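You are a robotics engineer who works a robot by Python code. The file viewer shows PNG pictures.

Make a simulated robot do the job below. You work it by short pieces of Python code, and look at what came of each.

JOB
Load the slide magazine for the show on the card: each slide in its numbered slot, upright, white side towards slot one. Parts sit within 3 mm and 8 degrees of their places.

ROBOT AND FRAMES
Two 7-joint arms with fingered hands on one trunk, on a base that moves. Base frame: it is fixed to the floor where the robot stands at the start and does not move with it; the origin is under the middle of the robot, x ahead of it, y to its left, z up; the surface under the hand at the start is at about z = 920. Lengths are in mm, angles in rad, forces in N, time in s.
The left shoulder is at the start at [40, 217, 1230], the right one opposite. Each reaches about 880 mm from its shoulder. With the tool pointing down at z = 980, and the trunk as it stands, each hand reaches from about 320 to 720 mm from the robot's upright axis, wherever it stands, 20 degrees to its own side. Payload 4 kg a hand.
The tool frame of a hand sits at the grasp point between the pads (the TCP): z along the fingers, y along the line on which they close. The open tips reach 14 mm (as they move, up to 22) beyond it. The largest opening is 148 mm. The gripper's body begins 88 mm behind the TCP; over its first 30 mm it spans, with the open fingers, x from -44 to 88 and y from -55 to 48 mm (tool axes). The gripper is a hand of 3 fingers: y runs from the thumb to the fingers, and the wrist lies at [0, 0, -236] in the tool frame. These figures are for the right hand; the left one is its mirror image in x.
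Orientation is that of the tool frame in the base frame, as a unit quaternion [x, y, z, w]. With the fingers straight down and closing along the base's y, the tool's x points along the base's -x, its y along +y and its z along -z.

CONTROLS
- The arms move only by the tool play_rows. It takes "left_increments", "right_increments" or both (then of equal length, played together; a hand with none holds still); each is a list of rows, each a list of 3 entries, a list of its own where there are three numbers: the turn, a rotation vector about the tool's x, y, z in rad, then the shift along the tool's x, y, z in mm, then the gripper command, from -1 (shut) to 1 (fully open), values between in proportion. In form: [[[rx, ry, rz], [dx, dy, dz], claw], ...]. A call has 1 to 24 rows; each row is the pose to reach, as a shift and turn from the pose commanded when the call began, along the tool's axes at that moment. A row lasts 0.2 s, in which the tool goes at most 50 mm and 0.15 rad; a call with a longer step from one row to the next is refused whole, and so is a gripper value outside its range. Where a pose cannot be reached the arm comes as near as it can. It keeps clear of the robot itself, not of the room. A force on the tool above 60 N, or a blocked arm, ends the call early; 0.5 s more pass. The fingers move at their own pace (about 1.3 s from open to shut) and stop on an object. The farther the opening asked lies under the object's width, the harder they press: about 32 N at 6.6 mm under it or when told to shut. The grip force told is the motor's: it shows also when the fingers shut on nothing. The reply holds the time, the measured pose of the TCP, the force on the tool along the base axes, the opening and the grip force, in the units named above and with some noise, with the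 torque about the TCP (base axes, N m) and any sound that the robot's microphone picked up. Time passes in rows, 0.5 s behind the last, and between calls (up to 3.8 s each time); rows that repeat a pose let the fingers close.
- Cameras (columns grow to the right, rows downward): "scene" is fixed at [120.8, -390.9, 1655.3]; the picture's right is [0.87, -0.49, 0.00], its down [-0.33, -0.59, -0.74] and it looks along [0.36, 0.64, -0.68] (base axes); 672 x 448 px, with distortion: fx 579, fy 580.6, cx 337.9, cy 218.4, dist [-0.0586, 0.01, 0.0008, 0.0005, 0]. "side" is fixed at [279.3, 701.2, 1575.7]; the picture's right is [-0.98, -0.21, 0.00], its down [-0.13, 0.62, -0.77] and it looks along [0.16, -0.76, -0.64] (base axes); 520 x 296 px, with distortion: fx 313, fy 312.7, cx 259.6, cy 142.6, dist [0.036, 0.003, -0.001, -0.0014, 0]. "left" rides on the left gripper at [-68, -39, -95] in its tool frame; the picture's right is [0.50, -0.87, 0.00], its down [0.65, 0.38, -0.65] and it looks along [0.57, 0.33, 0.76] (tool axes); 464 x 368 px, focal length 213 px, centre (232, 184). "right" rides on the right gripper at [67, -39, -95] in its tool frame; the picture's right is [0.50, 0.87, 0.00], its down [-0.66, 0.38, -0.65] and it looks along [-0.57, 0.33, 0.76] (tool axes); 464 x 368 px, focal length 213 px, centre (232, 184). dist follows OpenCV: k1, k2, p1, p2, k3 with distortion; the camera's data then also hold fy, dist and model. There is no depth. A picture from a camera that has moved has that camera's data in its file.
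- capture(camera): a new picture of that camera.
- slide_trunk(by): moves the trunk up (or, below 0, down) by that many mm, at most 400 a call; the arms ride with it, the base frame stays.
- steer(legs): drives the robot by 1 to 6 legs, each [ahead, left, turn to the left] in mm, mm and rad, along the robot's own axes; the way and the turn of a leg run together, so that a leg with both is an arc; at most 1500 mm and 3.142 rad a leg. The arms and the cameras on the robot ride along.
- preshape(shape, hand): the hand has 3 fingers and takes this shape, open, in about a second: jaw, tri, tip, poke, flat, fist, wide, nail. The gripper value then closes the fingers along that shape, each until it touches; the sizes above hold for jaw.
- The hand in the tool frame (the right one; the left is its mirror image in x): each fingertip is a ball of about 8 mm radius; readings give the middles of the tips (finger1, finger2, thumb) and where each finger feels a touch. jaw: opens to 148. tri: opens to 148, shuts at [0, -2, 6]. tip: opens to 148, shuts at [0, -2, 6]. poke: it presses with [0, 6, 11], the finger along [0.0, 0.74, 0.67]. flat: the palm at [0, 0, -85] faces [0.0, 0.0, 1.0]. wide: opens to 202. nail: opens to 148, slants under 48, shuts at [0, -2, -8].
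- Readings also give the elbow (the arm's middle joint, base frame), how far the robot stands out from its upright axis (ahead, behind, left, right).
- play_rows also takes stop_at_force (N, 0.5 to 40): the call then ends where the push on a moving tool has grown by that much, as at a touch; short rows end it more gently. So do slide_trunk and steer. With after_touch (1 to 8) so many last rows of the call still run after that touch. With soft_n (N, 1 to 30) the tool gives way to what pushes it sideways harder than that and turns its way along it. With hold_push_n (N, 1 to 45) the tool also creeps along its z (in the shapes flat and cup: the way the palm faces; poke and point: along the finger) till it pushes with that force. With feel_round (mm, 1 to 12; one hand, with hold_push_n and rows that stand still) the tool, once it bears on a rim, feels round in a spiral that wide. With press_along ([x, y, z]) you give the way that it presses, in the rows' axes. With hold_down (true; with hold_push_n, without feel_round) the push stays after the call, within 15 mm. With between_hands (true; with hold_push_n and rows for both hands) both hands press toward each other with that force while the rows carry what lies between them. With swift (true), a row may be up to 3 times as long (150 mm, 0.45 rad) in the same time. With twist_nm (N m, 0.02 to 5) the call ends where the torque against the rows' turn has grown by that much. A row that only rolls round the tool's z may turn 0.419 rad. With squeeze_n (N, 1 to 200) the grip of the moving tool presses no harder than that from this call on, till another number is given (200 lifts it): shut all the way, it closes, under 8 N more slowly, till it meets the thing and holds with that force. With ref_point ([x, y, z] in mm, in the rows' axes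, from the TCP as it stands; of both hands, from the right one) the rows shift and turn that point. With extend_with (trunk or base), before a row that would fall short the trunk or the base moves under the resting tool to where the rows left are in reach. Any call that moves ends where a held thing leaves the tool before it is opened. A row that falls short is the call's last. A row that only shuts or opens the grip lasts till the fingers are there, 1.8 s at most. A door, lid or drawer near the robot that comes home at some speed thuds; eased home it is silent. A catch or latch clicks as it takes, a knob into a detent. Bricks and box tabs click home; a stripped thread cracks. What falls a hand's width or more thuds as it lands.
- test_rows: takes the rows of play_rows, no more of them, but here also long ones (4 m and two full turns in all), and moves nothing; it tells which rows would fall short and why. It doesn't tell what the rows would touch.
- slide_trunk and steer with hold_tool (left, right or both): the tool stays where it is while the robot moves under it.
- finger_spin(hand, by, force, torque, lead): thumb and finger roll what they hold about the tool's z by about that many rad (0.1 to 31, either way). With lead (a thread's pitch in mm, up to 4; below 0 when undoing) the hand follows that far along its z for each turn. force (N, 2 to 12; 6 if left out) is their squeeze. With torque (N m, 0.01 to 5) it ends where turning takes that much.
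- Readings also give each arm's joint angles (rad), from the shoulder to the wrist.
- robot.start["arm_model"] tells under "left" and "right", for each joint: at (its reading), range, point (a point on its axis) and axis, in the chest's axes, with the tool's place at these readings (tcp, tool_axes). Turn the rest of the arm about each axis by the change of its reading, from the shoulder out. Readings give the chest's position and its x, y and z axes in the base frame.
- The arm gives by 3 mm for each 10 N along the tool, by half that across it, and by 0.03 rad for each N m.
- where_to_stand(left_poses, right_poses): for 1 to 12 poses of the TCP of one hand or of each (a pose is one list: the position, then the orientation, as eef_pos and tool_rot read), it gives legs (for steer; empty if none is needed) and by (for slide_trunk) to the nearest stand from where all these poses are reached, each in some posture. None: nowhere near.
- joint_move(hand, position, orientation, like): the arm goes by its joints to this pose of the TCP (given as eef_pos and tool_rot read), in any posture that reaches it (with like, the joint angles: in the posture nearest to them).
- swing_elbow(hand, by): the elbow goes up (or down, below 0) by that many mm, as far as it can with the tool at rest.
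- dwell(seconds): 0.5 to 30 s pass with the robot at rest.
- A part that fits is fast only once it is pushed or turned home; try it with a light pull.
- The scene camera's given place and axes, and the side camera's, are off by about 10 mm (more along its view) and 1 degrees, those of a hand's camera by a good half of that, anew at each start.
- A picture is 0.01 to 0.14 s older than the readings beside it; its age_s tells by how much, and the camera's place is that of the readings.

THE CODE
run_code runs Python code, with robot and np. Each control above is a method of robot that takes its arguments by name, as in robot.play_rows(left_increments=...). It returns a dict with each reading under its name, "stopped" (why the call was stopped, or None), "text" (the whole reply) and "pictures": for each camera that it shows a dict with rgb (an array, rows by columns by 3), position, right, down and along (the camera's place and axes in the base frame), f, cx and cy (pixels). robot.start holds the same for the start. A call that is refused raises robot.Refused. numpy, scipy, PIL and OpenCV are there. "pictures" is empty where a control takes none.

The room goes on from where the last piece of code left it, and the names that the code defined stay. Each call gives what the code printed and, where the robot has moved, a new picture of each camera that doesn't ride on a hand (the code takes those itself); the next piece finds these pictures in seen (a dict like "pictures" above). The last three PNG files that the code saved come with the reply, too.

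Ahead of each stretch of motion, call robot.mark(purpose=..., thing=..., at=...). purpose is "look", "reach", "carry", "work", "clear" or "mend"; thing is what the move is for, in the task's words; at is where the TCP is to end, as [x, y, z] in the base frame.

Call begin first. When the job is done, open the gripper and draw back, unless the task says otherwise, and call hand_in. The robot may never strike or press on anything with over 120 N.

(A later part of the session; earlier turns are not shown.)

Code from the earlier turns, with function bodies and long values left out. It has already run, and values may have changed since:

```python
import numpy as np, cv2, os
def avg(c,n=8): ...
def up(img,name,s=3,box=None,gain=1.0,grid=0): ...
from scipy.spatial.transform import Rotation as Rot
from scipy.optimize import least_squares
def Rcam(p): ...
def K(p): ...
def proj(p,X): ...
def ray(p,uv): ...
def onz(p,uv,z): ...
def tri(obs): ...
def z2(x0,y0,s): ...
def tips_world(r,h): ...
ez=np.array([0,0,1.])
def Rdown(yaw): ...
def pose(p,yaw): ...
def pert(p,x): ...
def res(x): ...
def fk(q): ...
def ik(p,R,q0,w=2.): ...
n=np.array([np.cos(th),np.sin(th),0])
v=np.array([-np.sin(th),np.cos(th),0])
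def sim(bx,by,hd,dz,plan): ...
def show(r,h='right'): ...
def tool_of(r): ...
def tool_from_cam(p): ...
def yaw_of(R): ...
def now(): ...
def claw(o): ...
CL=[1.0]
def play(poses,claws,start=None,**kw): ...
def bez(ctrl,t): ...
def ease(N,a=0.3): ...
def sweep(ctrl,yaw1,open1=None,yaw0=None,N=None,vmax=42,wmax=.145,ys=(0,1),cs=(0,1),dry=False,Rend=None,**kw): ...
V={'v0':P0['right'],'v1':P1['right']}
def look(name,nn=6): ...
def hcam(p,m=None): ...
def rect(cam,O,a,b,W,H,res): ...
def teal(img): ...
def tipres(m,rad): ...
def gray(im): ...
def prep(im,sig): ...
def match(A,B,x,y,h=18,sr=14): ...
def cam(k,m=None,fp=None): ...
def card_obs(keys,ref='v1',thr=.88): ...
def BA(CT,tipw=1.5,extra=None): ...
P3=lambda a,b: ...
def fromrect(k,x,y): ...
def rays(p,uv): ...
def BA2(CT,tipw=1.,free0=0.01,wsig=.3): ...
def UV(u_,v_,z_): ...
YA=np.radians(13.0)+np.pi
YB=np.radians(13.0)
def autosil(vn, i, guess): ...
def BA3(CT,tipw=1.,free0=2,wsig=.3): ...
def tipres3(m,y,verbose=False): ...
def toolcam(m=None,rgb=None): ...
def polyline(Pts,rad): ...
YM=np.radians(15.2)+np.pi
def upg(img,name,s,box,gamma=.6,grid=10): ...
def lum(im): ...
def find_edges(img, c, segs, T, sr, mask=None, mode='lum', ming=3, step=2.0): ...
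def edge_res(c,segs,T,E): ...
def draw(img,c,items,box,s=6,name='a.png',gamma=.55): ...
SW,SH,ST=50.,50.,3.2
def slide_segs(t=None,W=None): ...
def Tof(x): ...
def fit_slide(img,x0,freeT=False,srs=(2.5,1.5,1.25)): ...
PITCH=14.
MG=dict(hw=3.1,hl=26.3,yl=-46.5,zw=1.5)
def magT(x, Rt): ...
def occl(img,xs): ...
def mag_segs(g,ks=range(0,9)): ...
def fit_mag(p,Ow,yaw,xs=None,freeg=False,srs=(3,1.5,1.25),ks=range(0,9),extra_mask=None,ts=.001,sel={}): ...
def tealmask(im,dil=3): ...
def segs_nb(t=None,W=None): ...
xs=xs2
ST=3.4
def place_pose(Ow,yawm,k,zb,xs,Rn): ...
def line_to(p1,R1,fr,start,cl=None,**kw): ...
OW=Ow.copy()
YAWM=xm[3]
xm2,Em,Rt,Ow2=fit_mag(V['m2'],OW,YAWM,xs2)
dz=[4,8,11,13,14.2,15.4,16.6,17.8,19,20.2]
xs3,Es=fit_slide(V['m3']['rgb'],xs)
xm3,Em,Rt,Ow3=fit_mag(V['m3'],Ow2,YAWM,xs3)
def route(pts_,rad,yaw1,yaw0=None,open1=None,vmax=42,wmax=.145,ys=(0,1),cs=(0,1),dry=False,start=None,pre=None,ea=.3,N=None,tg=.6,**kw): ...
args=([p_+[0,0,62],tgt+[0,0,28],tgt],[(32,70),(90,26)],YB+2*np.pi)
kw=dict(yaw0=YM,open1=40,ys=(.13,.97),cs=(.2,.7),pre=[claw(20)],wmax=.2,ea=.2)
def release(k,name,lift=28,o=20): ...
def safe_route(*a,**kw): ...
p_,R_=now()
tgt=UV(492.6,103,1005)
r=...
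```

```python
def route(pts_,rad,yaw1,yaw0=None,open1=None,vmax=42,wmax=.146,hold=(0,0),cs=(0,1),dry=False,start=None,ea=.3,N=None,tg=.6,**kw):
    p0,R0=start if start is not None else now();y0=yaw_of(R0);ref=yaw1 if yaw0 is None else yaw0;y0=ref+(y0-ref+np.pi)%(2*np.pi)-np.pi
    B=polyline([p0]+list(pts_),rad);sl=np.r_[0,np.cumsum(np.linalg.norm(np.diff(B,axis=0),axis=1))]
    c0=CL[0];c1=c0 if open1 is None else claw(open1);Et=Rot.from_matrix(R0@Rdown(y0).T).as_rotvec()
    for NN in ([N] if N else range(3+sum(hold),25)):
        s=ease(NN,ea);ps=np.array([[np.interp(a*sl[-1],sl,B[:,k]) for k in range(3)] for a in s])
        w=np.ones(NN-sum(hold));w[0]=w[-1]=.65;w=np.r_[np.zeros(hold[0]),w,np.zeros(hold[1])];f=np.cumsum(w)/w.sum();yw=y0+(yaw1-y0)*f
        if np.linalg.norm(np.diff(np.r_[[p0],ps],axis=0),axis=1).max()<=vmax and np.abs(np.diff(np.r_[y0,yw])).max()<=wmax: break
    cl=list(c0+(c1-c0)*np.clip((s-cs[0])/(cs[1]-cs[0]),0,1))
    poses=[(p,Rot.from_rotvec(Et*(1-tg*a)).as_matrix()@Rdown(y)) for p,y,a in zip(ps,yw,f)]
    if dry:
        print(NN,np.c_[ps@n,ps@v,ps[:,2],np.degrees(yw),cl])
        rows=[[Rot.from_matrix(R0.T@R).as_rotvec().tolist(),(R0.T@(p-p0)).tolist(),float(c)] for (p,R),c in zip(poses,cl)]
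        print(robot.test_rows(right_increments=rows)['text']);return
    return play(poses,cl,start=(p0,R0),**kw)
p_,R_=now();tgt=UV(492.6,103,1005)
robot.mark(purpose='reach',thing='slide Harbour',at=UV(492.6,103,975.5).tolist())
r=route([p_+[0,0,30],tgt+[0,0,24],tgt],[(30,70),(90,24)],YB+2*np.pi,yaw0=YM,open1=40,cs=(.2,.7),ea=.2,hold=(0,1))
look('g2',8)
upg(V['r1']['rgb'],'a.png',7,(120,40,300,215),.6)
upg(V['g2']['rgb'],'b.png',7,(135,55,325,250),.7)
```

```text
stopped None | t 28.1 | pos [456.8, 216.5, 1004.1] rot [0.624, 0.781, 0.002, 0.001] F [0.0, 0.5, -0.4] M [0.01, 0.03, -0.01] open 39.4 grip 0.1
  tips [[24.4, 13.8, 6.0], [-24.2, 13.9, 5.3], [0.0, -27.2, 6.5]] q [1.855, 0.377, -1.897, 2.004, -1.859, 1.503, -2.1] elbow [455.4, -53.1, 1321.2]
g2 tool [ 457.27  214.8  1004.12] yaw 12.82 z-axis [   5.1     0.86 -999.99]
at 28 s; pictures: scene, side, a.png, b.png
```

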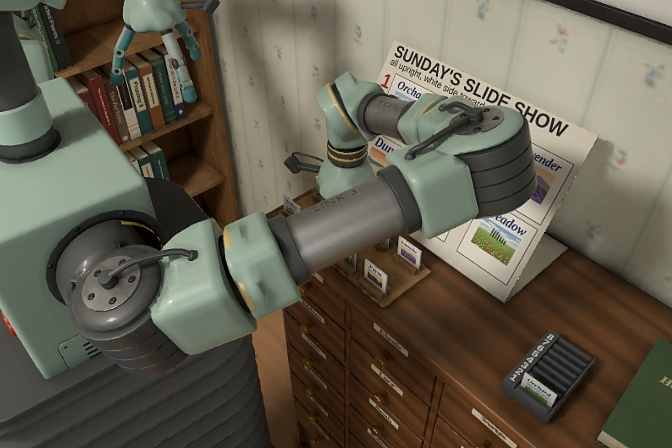

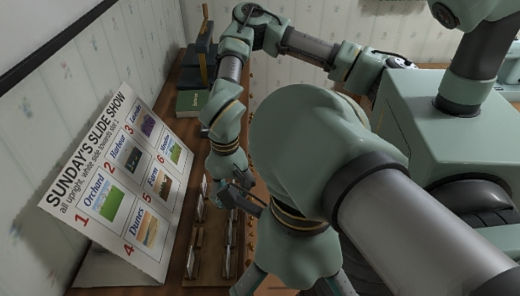

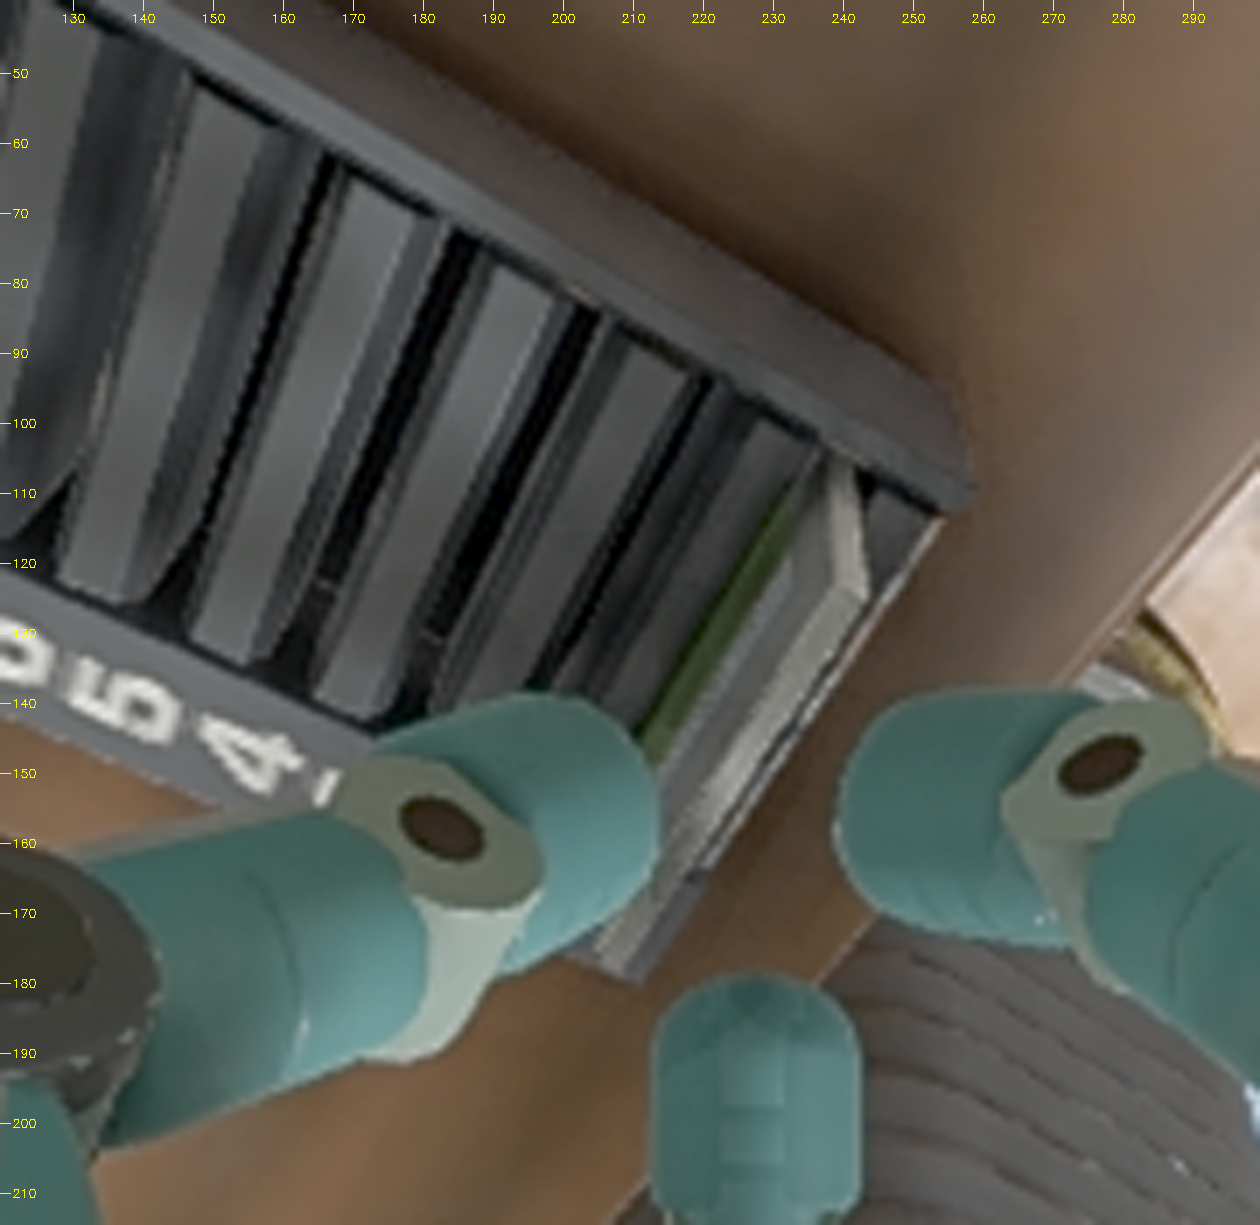

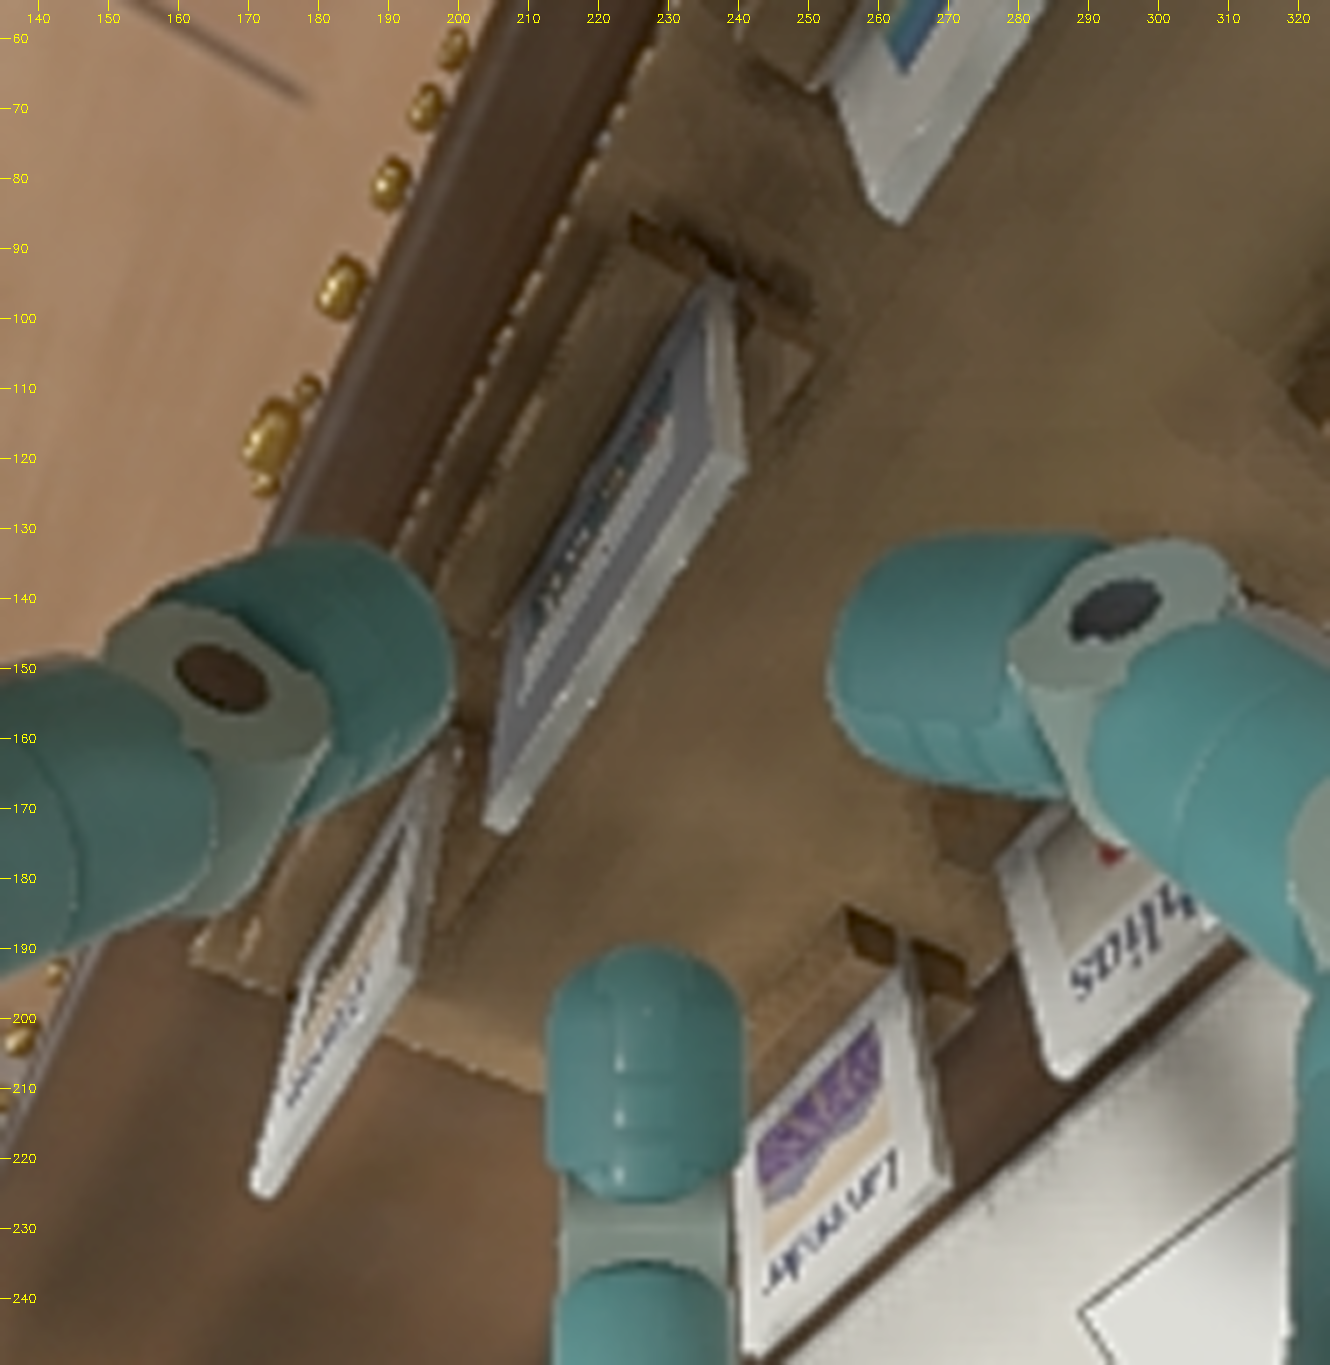

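```python
ZTOP=975.0
def stand_segs(y0=None):
    w=25;h=ST/2
    return [((w,-h,0),(-w,-h,0),None),((w,h,0),(-w,h,0),None),((w,-h,1),(w,-h,40),None),((w,h,1),(w,h,40),None),((-w,-h,1),(-w,-h,38),None),((-w,-h,0),(-w,h,0),None),((w,-h,0),(w,h,0),None)]
def fit_stand(p,Xw,yaw,zs=.25,srs=(3,1.5,1.25),ztop=None,segs=None,mask=None):
    img=p['rgb'];pt,Rt=tool_from_cam(p);tc=toolcam();mk=tealmask(img) if mask is None else mask;ztop=ZTOP if ztop is None else ztop;segs=segs or stand_segs()
    def T(y):
        R=Rt.T@Rdown(y[3])@Rot.from_rotvec([y[4],y[5],0]).as_matrix();o=Rt.T@(y[:3]-pt);return lambda X:X@R.T+o
    x=np.r_[Xw[:2],ztop,yaw,0,0]
    for sr in srs:
        E=find_edges(img,tc,segs,T(x),sr,mk,mode='rgb',step=1.2,ming=2.5)
        s=least_squares(lambda y:np.r_[np.arcsinh(edge_res(tc,segs,T(y),E)/.3),(y[2]-ztop)/zs,(y[3]-yaw)/.01,y[4]/.02,y[5]/.002],x,x_scale='jac');x=s.x
    print('stand: in tool',Rt.T@(x[:3]-pt),'world uvz',np.array([x[:3]@n,x[:3]@v,x[2]]),'yaw',round(np.degrees(x[3]),2),'lean',np.degrees(x[4:]),'n',len(E),'rms',round(np.sqrt(np.mean(s.fun[:len(E)]**2))*.3,2))
    return x,E,T(x)
for k in ['v3','v4']:
    for zs in [10,.1]: fit_stand(V[k],UV(569.8,176.3,0),YA,zs)
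for zs in [10,.1]: xg,E,T=fit_stand(V['g2'],UV(490.5,102,0),YB,zs)
xF,E2,T2=fit_stand(V['g2'],UV(490,28,0),YB,.1)
draw(V['g2']['rgb'],toolcam(),[(stand_segs(),T,E,(255,0,0)),(stand_segs(),T2,E2,(255,0,0))],(160,80,270,235),9)
xm_,_,_,Ow_=fit_mag(V['r1'],OW,YAWM,np.r_[-1,-2.5,25,0,0,0])
fit_stand(V['r1'],Ow_,YAWM+np.pi,.1,ztop=973.5,segs=[s_ for i,s_ in enumerate(stand_segs()) if i in(0,1,5,6)]);
```

```text
stand: in tool [ 0.26 -4.85 36.28] world uvz [569.9  177.61 974.73] yaw 192.84 lean [0.01 0.03] n 153 rms 0.17
stand: in tool [ 0.36 -4.92 36.02] world uvz [569.96 177.51 974.99] yaw 192.86 lean [-0.01  0.04] n 153 rms 0.17
stand: in tool [-1.68 -4.22 -1.48] world uvz [569.33 178.59 974.88] yaw 192.74 lean [0.09 0.03] n 190 rms 0.18
stand: in tool [-1.61 -4.25 -1.59] world uvz [569.37 178.53 974.99] yaw 192.76 lean [0.06 0.05] n 191 rms 0.18
stand: in tool [-1.48 -4.14 29.42] world uvz [490.42 102.38 974.68] yaw 13.06 lean [-0.19  0.04] n 159 rms 0.21
stand: in tool [-1.36 -4.22 29.11] world uvz [490.34 102.5  974.99] yaw 13.09 lean [-0.22  0.05] n 159 rms 0.21
stand: in tool [-74.91  -4.48  29.12] world uvz [489.47  28.96 975.  ] yaw 12.63 lean [-0.58 -0.01] n 124 rms 0.27
mag in tool [-1.3  -3.06 50.49] yaw 15.45 tilt [-0.05  0.03] g [ 2.79 26.19] world uvz [ 502.42 -272.58  948.09] n 348 rms 0.14
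stand: in tool [-1.76 -2.64 25.06] world uvz [ 502.09 -272.19  973.52] yaw 195.51 lean [ 0.07 -0.03] n 93 rms 0.23
at 28 s; pictures: a.png
```

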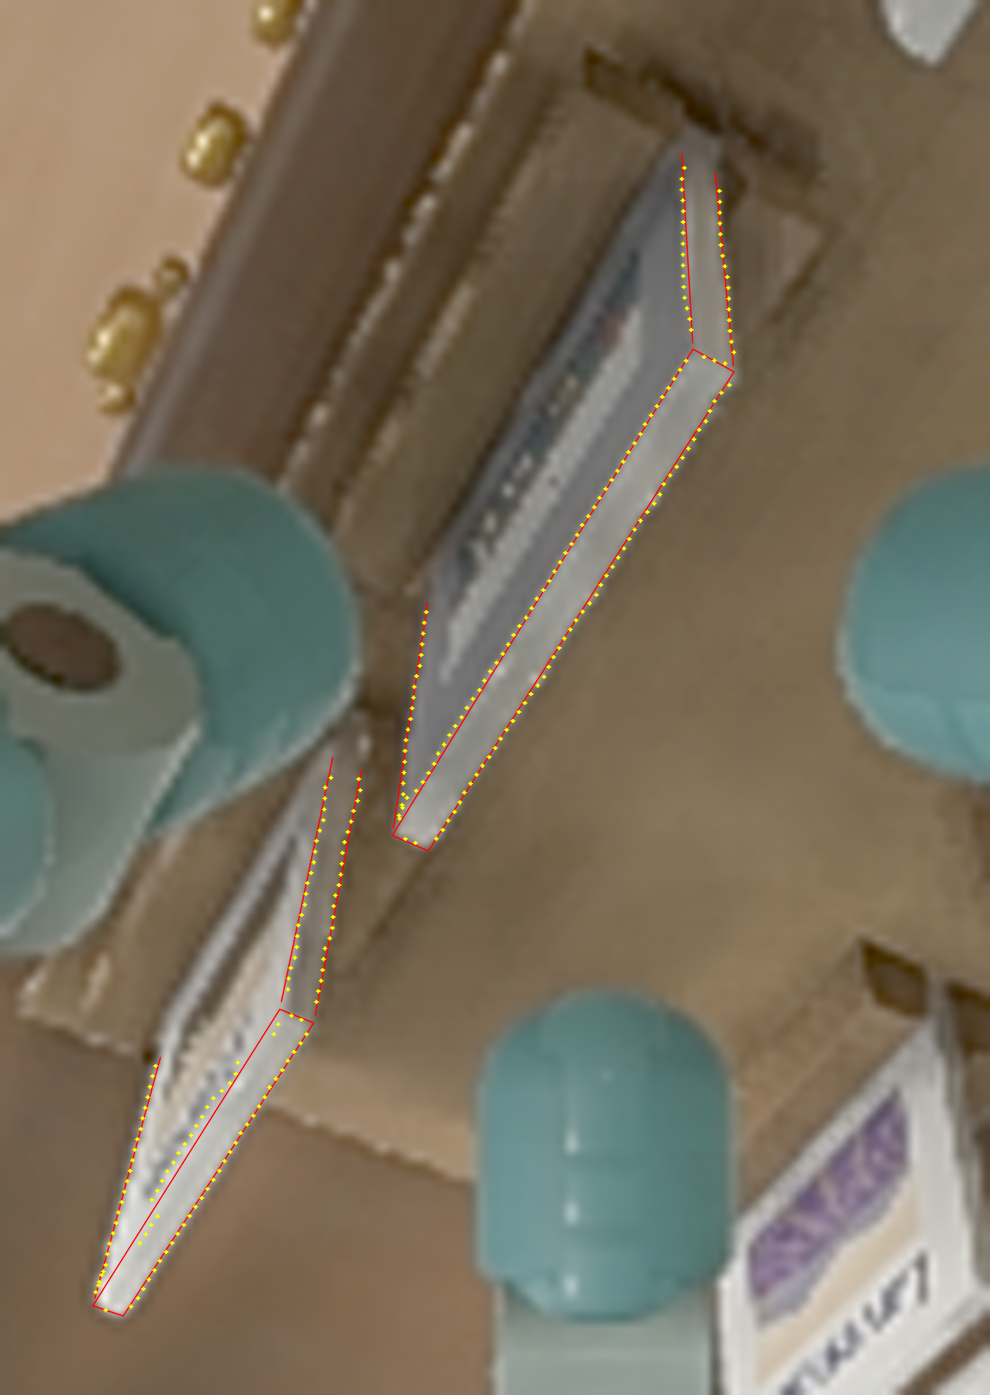

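```python
ZTOP=974.8
WANT=np.array([-.8,-2.9,.6])
def descend(xg,view,name):
    p_,R_=tool_from_cam(V[view]);Rn=Rdown(xg[3]);Rn=Rot.from_rotvec(.4*Rot.from_matrix(R_@Rdown(yaw_of(R_)).T).as_rotvec()).as_matrix()@Rn
    p1=xg[:3]-Rn@WANT;print('move',p1-p_)
    r=line_to(p1,Rn,[(.6,.18),(1,.5),(1,.82),(1,1)],(p_,R_),cl=[claw(o) for o in(38,36,34,32)])
    look(name,8);x,E,T=fit_stand(V[name],xg[:3],xg[3],.4);pt,Rt=tool_from_cam(V[name]);return x,Rt.T@(x[:3]-pt)-WANT
def pinch(name):
    p_,R_=now();r=play([(p_,R_)],[-1],start=(p_,R_),squeeze_n=10);print('touch',r.get('right_touch'));look(name,8);return r
xg2,err=descend(xg,'g2','g2b');print('err',err)
if abs(err[0])<3 and abs(err[1])<1.6 and -2<err[2]<1.3:
    r=pinch('g2c');upg(V['g2c']['rgb'],'b.png',8,(160,85,300,230),.7)
else: upg(V['g2b']['rgb'],'b.png',8,(160,85,300,230),.7)
```

```text
move [ -1.02  -0.8  -28.53]
stopped None | t 29.5 | pos [455.8, 214.8, 975.0] rot [0.621, 0.784, 0.001, 0.001] F [1.2, 0.3, -0.6] M [-0.02, 0.0, -0.01] open 30.6 grip 0.2
  tips [[16.6, 10.0, 3.7], [-16.9, 11.0, 5.1], [-0.6, -21.8, 4.5]] q [1.805, 0.372, -1.929, 2.007, -1.911, 1.464, -2.072] elbow [460.7, -52.2, 1303.4]
g2b tool [455.93 212.69 975.92] yaw 13.25 z-axis [    2.35     1.9  -1000.  ]
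stand: in tool [-0.27 -2.67  1.86] world uvz [489.97 101.83 974.05] yaw 12.7 lean [-0.08  0.08] n 176 rms 0.19
err [0.53 0.23 1.26]
stopped None | t 31.1 | pos [455.8, 214.7, 975.0] rot [0.621, 0.784, 0.001, 0.001] F [-1.1, -0.2, -0.4] M [-0.02, 0.01, 0.02] open 2.6 grip 10.0
  tips [[5.5, 5.4, 5.0], [-6.9, 4.4, 5.2], [0.4, -9.0, 5.9]] q [1.805, 0.374, -1.929, 2.007, -1.911, 1.464, -2.072] elbow [456.4, -50.6, 1302.3]
touch [[2.9, 1.0, 4.8], [-3.5, 2.0, 4.4], [-0.3, -3.7, 6.0]]
g2c tool [455.88 212.48 975.99] yaw 13.24 z-axis [    1.87     1.94 -1000.  ]
at 31 s; pictures: scene, side, b.png
```

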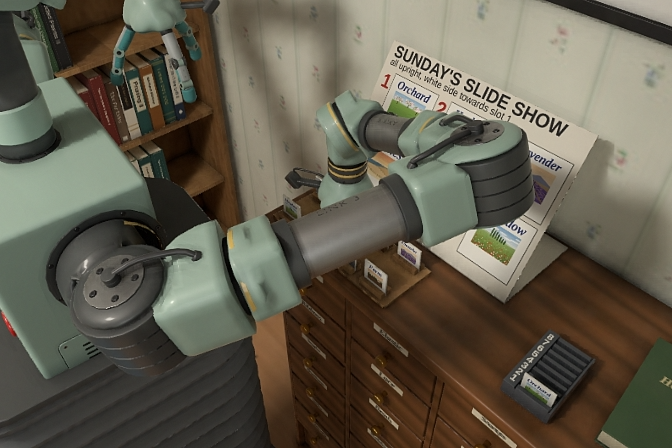

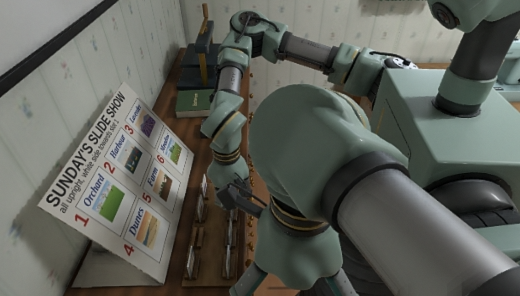

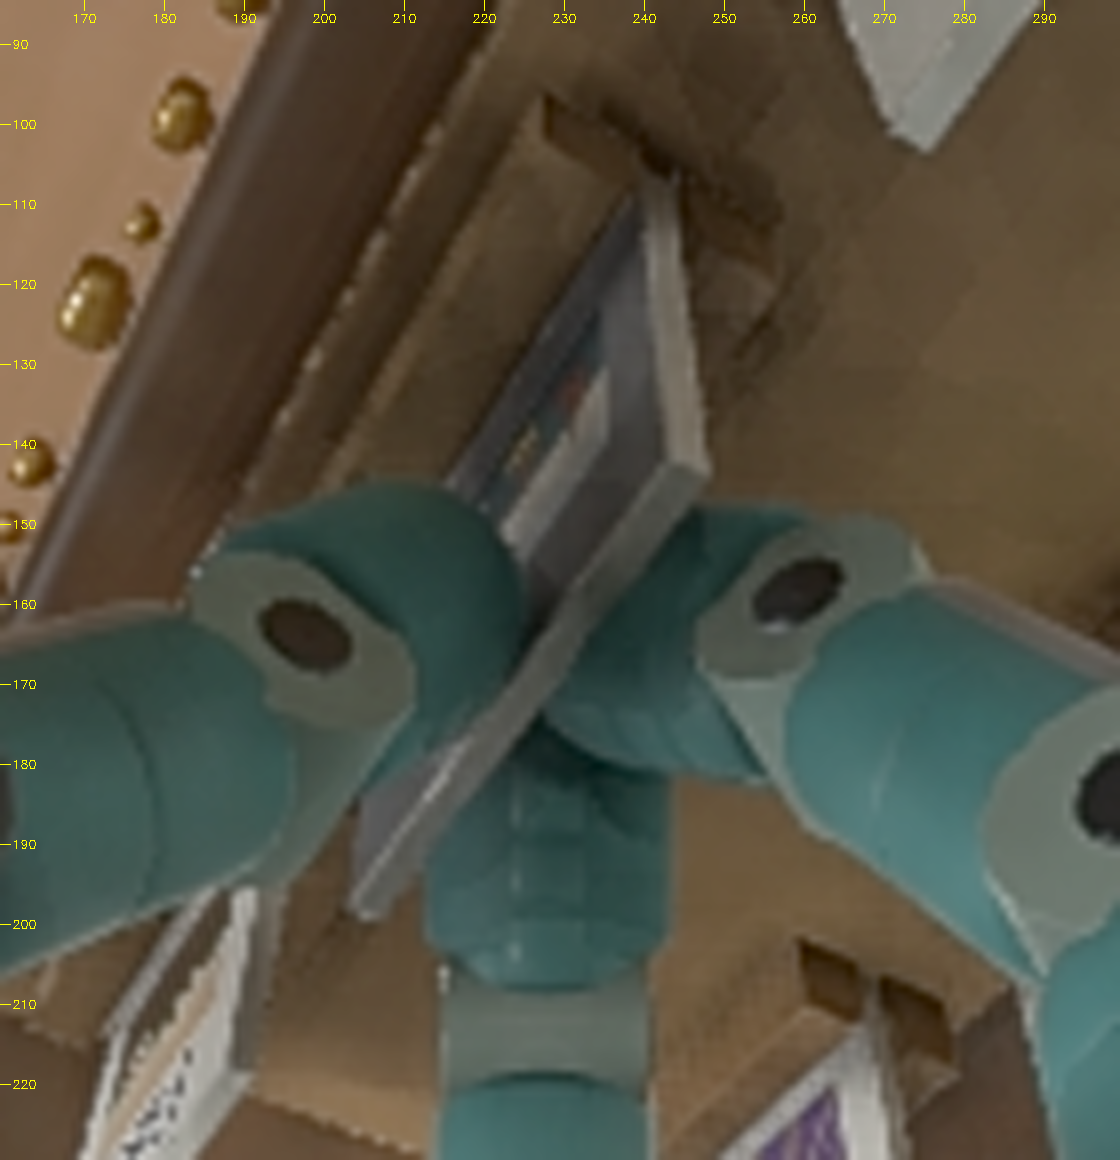

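```python
x,E,T=fit_stand(V['g2c'],xg2[:3],xg2[3],3)
def carry_args(k,zb=14,top=np.array([-.8,-2.4,0.])):
    nm_=np.array([np.cos(YAWM),np.sin(YAWM),0]);Rn=Rdown(YAWM+np.pi)
    return OW+nm_*PITCH*(k-1)+ez*(zb+50)-Rn@top
OW=UV(502.4,-272.9,948.1);YAWM=np.radians(15.47)
p_,R_=now();tgt=carry_args(2,zb=16);print(tgt@n,tgt@v,tgt[2])
args=([p_+[0,0,76],np.r_[tgt[:2],1050],tgt],[(30,50),(70,30)],YAWM+np.pi)
route(*args,yaw0=YB+2*np.pi,hold=(2,0),ea=.22,dry=True,wmax=.1465)
```

```text
stand: in tool [-0.82 -1.71  1.72] world uvz [490.82 101.1  974.27] yaw 12.57 lean [-0.2   0.04] n 127 rms 0.26
514.0219730720237 -273.26019704768083 1014.1
24 [[ 492.53  101.91  980.91  373.24   -1.  ]
 [ 492.53  101.91  990.18  373.24   -1.  ]
 [ 492.53  101.91 1003.79  367.81   -1.  ]
 [ 492.53  101.91 1021.74  359.47   -1.  ]
 [ 493.02   93.44 1041.55  351.12   -1.  ]
 [ 494.21   72.52 1050.19  342.77   -1.  ]
 [ 495.52   49.71 1051.71  334.43   -1.  ]
 [ 496.83   26.81 1051.59  326.08   -1.  ]
 [ 498.14    3.92 1051.47  317.74   -1.  ]
 [ 499.46  -18.98 1051.35  309.39   -1.  ]
 [ 500.77  -41.87 1051.23  301.05   -1.  ]
 [ 502.08  -64.77 1051.11  292.7    -1.  ]
 [ 503.39  -87.66 1050.98  284.35   -1.  ]
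 [ 504.7  -110.56 1050.86  276.01   -1.  ]
 [ 506.01 -133.45 1050.74  267.66   -1.  ]
 [ 507.32 -156.35 1050.62  259.32   -1.  ]
 [ 508.64 -179.24 1050.5   250.97   -1.  ]
 [ 509.95 -202.14 1050.38  242.62   -1.  ]
 [ 511.26 -225.   1049.4   234.28   -1.  ]
 [ 512.51 -246.92 1045.65  225.93   -1.  ]
 [ 513.45 -263.24 1038.46  217.59   -1.  ]
 [ 513.94 -271.75 1028.1   209.24   -1.  ]
 [ 514.02 -273.26 1019.02  200.89   -1.  ]
 [ 514.02 -273.26 1014.1   195.47   -1.  ]]
every row is in reach
right fingertips at the last pose, as now bent (base frame): [[559.0, -153.0, 1009.0], [555.0, -141.0, 1009.0], [571.0, -144.0, 1008.0]]
at 31 s; pictures: scene, side
```

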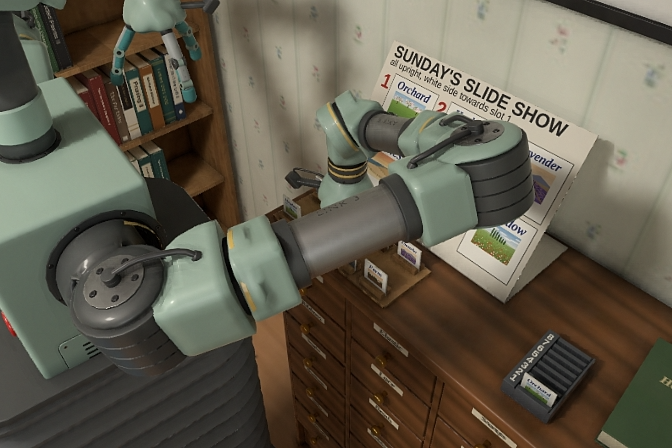

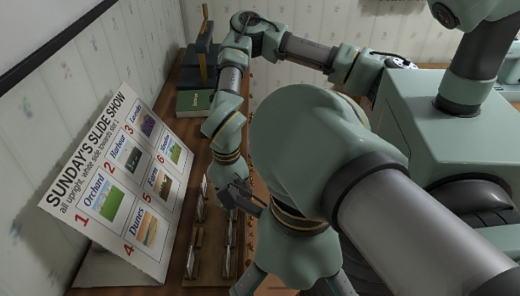

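```python
p_,R_=now();tgt=carry_args(2,zb=28,top=np.array([-.8,-2.,1.7]))
robot.mark(purpose='carry',thing='slide Harbour to slot 2',at=(tgt-37*ez).tolist())
r=route([p_+[0,0,76],np.r_[tgt[:2],1050],tgt],[(30,50),(70,20)],YAWM+np.pi,yaw0=YB+2*np.pi,hold=(2,0),ea=.22,wmax=.1465)
print(r.get('right_touch'))
look('m4',12)
upg(V['m4']['rgb'],'a.png',7,(90,20,290,225),.6)
```

```text
stopped None | t 37.4 | pos [563.6, -145.2, 1028.6] rot [0.797, -0.604, -0.001, 0.0] F [0.3, -0.8, 0.2] M [0.03, -0.01, -0.02] open 1.8 grip 10.4
  tips [[5.8, 4.9, 4.8], [-6.5, 5.3, 4.8], [-0.5, -10.2, 5.6]] q [1.923, 1.141, -1.939, 1.676, -2.007, 1.826, -0.202] elbow [319.7, -287.6, 1280.6]
[[3.0, 1.6, 6.4], [-3.6, 1.5, 5.2], [-0.1, -4.8, 6.5]]
m4 tool [ 563.75 -147.03 1030.64] yaw -164.4 z-axis [   -1.73    -1.   -1000.  ]
at 37 s; pictures: scene, side, a.png
```

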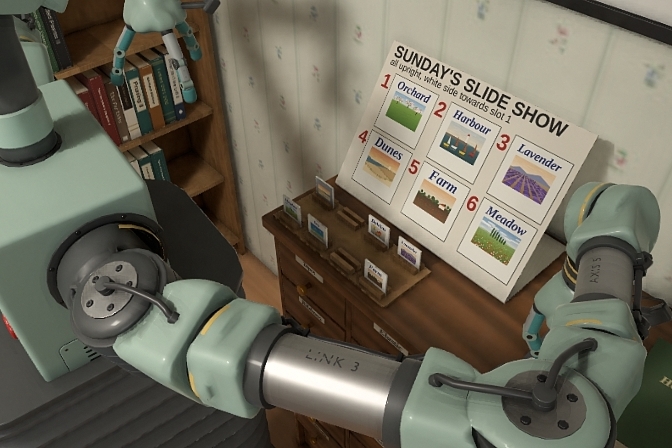

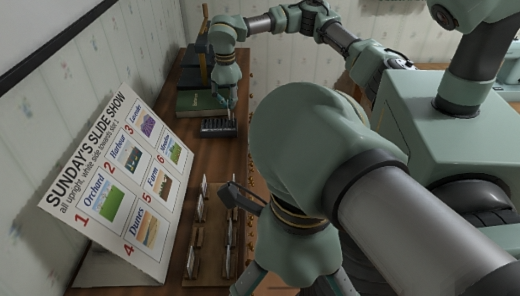

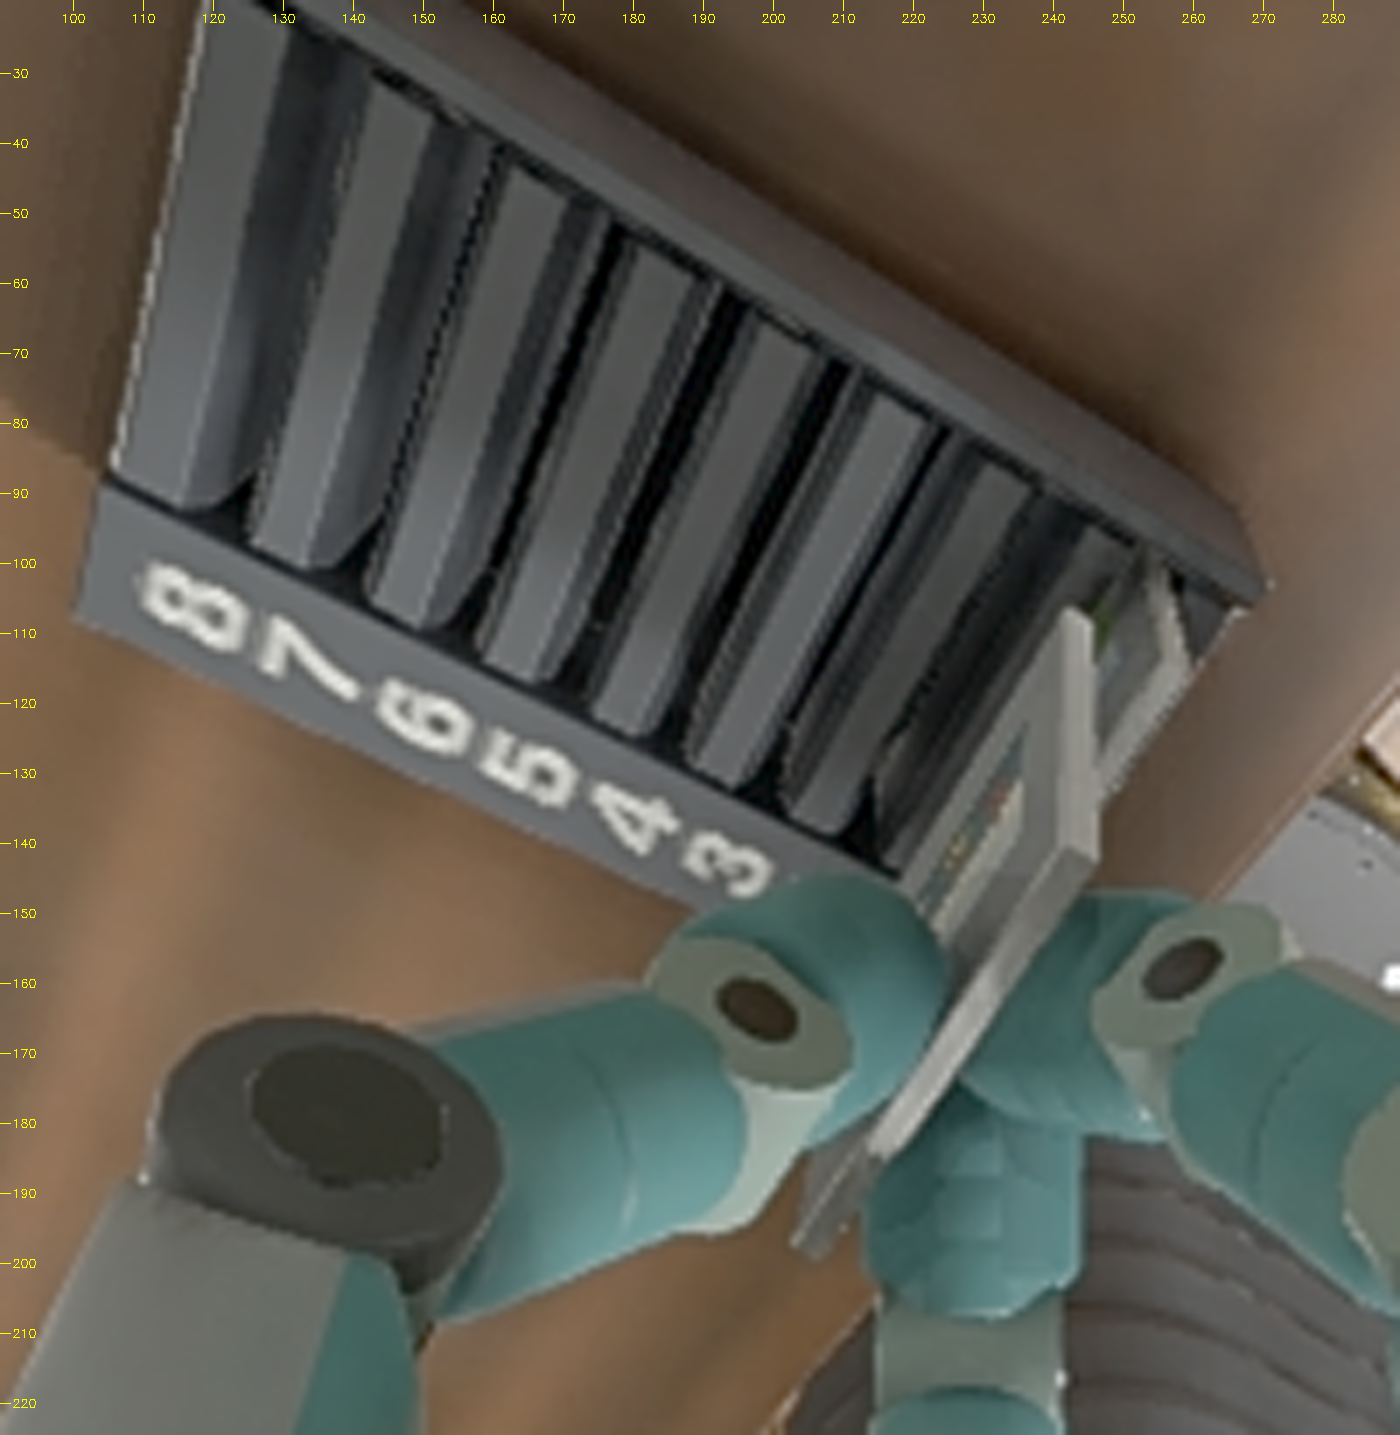

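```python
def fit_slide(img,x0,srs=(2.5,1.5,1.25),ry=0.,rys=.1,quiet=False):
    tc=toolcam();x=np.r_[x0[:6],ST];mk=tealmask(img,1)
    for sr in srs:
        E=find_edges(img,tc,slide_segs(x[6]),Tof(x),sr,mk,mode='rgb',step=1.2,ming=2.5)
        s=least_squares(lambda y:np.r_[np.arcsinh(edge_res(tc,slide_segs(y[6]),Tof(y),E)/.3),(y[6]-ST)/.02,y[3]/.1,(y[4]-ry)/rys,y[5]/.1,(y[1]+2.3)/1.],x,x_scale='jac');x=s.x
    if not quiet: print('slide top',x[:3],'rot deg',np.degrees(x[3:6]),'bottom',Tof(x)(np.array([[0,0,SH]]))[0],'n',np.bincount(E[:,0].astype(int)),'cost',round(s.cost,1))
    return x,E
def init_slide(tr,tl,br):
    tc=toolcam();X=np.array([[25,0,0],[-25,0,0],[25,0,50.]])
    return least_squares(lambda y:np.r_[(proj(tc,Tof(y)(X))-np.array([tr,tl,br])).ravel()/.5,y[4]/.01,(y[1]+2.3)/1],np.r_[-1,-2,1,0,0,0]).x
G7=z2(90,20,7)
x0=init_slide(G7(1083,853),G7(806,1251),G7(1078,611));print(x0[:3],np.degrees(x0[3:]))
for rys in [.1,.0015]: xs,Es=fit_slide(V['m4']['rgb'],x0,rys=rys)
xm,Em,Rt,Ow=fit_mag(V['m4'],OW,YAWM,xs,ks=range(2,9),sel=dict(near=range(4,9),far=range(2,5)))
Tm,Rm=magT(xm,Rt)
def report(xs,xm,Rt,k):
    Tm,Rm=magT(xm,Rt);B=(Tof(xs)(np.array([[25,0,50],[0,0,50],[-25,0,50],[0,0,0]]))-xm[:3])@Rm-[PITCH*(k-1),0,0]
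    print('in slot frame: bottom right/mid/left, top mid\n',B);return B
report(xs,xm,Rt,2)
draw(V['m4']['rgb'],toolcam(),[(slide_segs(),Tof(xs),Es,(255,0,0)),(mag_segs(dict(MG,near=range(4,9),far=range(2,5)),range(2,9)),Tm,Em,(0,255,0))],(140,30,280,210),8)
```

```text
[-0.03 -2.55  1.26] [-2.32  0.43 -0.35]
slide top [ 0.03 -2.58  0.61] rot deg [-2.87  0.49 -1.17] bottom [ 0.48 -0.09 50.55] n [46 44 25 25 23  9  3  2  4] cost 65.7
slide top [-0.01 -2.51  0.79] rot deg [-2.86  0.06 -1.03] bottom [ 0.06 -0.02 50.73] n [49 46 25 24 23  9  3  2  3] cost 74.5
mag in tool [-0.18 12.17 81.23] yaw 15.47 tilt [-0.03  0.02] g [ 2.78 26.2 ] world uvz [ 502.48 -273.13  949.44] n 279 rms 0.14
in slot frame: bottom right/mid/left, top mid
 [[ -1.26 -25.21  30.5 ]
 [ -1.77  -0.22  30.48]
 [ -2.27  24.78  30.47]
 [  0.8   -0.13  80.42]]
at 37 s; pictures: a.png
```

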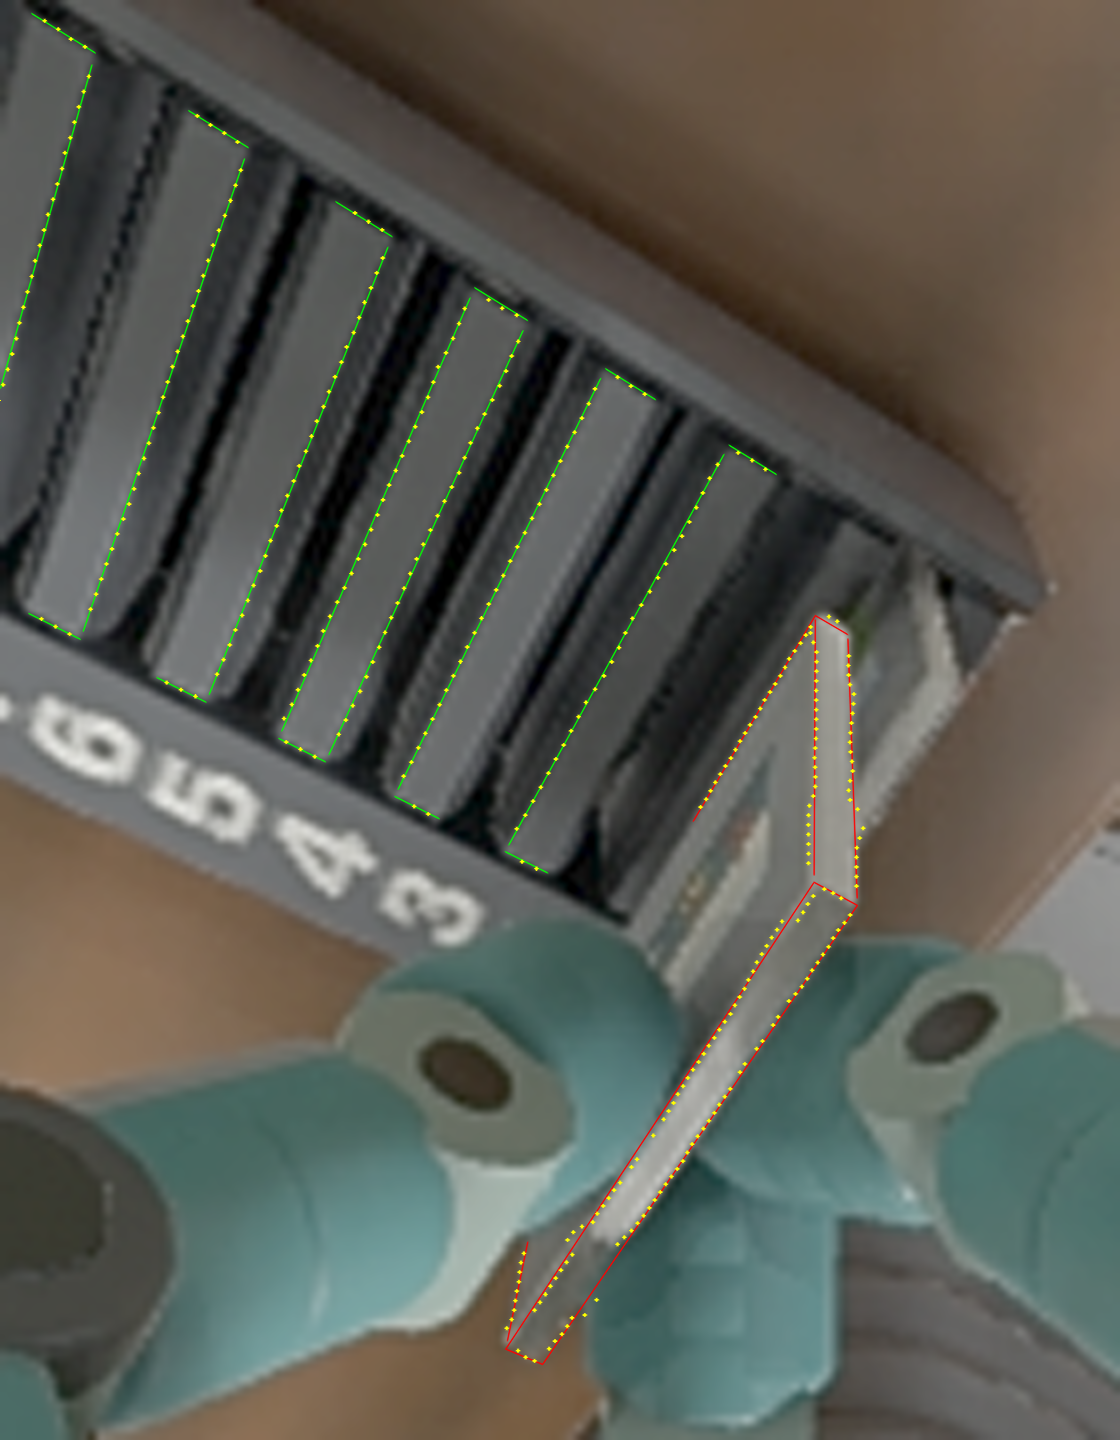

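```python
def insert(view,xs,xm,Ow,k,name,zt=40.5,g=(1,1,.7),ks=None,sel=None):
    p_,R_=tool_from_cam(V[view]);yawm=xm[3]
    Rn=Rdown(yawm+np.pi)@Rot.from_rotvec(xs[3:6]*np.array(g)).as_matrix().T
    b=Tof(xs)(np.array([[0,0,SH-3]]))[0];nm_=np.array([np.cos(yawm),np.sin(yawm),0])
    p1=Ow+nm_*PITCH*(k-1)-Rn@b;p1[2]=Ow[2]+zt
    print('move',p1-p_,'turn',np.degrees(Rot.from_matrix(R_.T@Rn).as_rotvec()))
    r=line_to(p1,Rn,[(.3,.08),(.65,.2),(.9,.33),(1,.46),(1,.59),(1,.71),(1,.82),(1,.92),(1,1)],(p_,R_),stop_at_force=3)
    print(r.get('right_touch'));look(name,10)
    x2,E,Rt,Ow2=fit_mag(V[name],Ow,yawm,xs,ks=ks or range(k,9),sel=sel or dict(near=range(k+2,9),far=range(k,k+3)))
    segs=[s_ for i,s_ in enumerate(stand_segs()) if i in(0,1,5,6)]+[((25,-ST/2,1),(25,-ST/2,34),None),((25,ST/2,1),(25,ST/2,34),None),((-25,-ST/2,1),(-25,-ST/2,12),None)]
    tc=toolcam();x=xs[:6].copy()
    for sr in(2,1.25):
        Es=find_edges(V[name]['rgb'],tc,segs,Tof(x),sr,tealmask(V[name]['rgb'],1),mode='rgb',step=1.2,ming=2.5)
        x=least_squares(lambda y:np.r_[np.arcsinh(edge_res(tc,segs,Tof(y),Es)/.3),(y[4]-xs[4])/.002,(y[2]-xs[2])/.3],x,x_scale='jac').x
    print('slide now',x[:3],np.degrees(x[3:]));B=report(x,x2,Rt,k)
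    draw(V[name]['rgb'],tc,[(segs,Tof(x),None,(255,0,0)),(mag_segs(MG,range(k,9)),magT(x2,Rt)[0],None,(0,255,0))],(150,50,310,215),8,'a.png')
    return r,B,Ow2
r,B,Ow2=insert('m4',xs,xm,Ow,2,'m5')
```

```text
move [ -0.88  -0.1  -40.7 ] turn [ 2.97 -0.09  0.85]
stopped None | t 39.7 | pos [562.2, -146.0, 986.8] rot [0.792, -0.61, 0.014, -0.02] F [0.9, -0.1, -0.5] M [0.02, 0.01, 0.01] open 1.7 grip 10.5
  tips [[5.8, 4.9, 4.8], [-6.5, 5.3, 4.8], [-0.5, -10.2, 5.6]] q [1.813, 1.185, -1.911, 1.733, -2.025, 1.67, -0.089] elbow [312.0, -298.3, 1259.3]
[[2.9, 1.0, 5.9], None, [0.3, -4.8, 5.5]]
m5 tool [ 561.92 -146.66  987.88] yaw -165.31 z-axis [  48.57   14.8  -998.71]
mag in tool [-0.19 12.8  38.65] yaw 15.47 tilt [-0.02  0.04] g [ 2.79 26.2 ] world uvz [ 502.28 -271.99  948.64] n 306 rms 0.15
slide now [ 0.04 -2.56  0.71] [-3.21  0.05 -1.32]
in slot frame: bottom right/mid/left, top mid
 [[ -0.6  -25.45 -11.35]
 [ -0.84  -0.45 -11.33]
 [ -1.08  24.55 -11.3 ]
 [ -0.61  -0.49  38.67]]
at 40 s; pictures: scene, side, a.png
```

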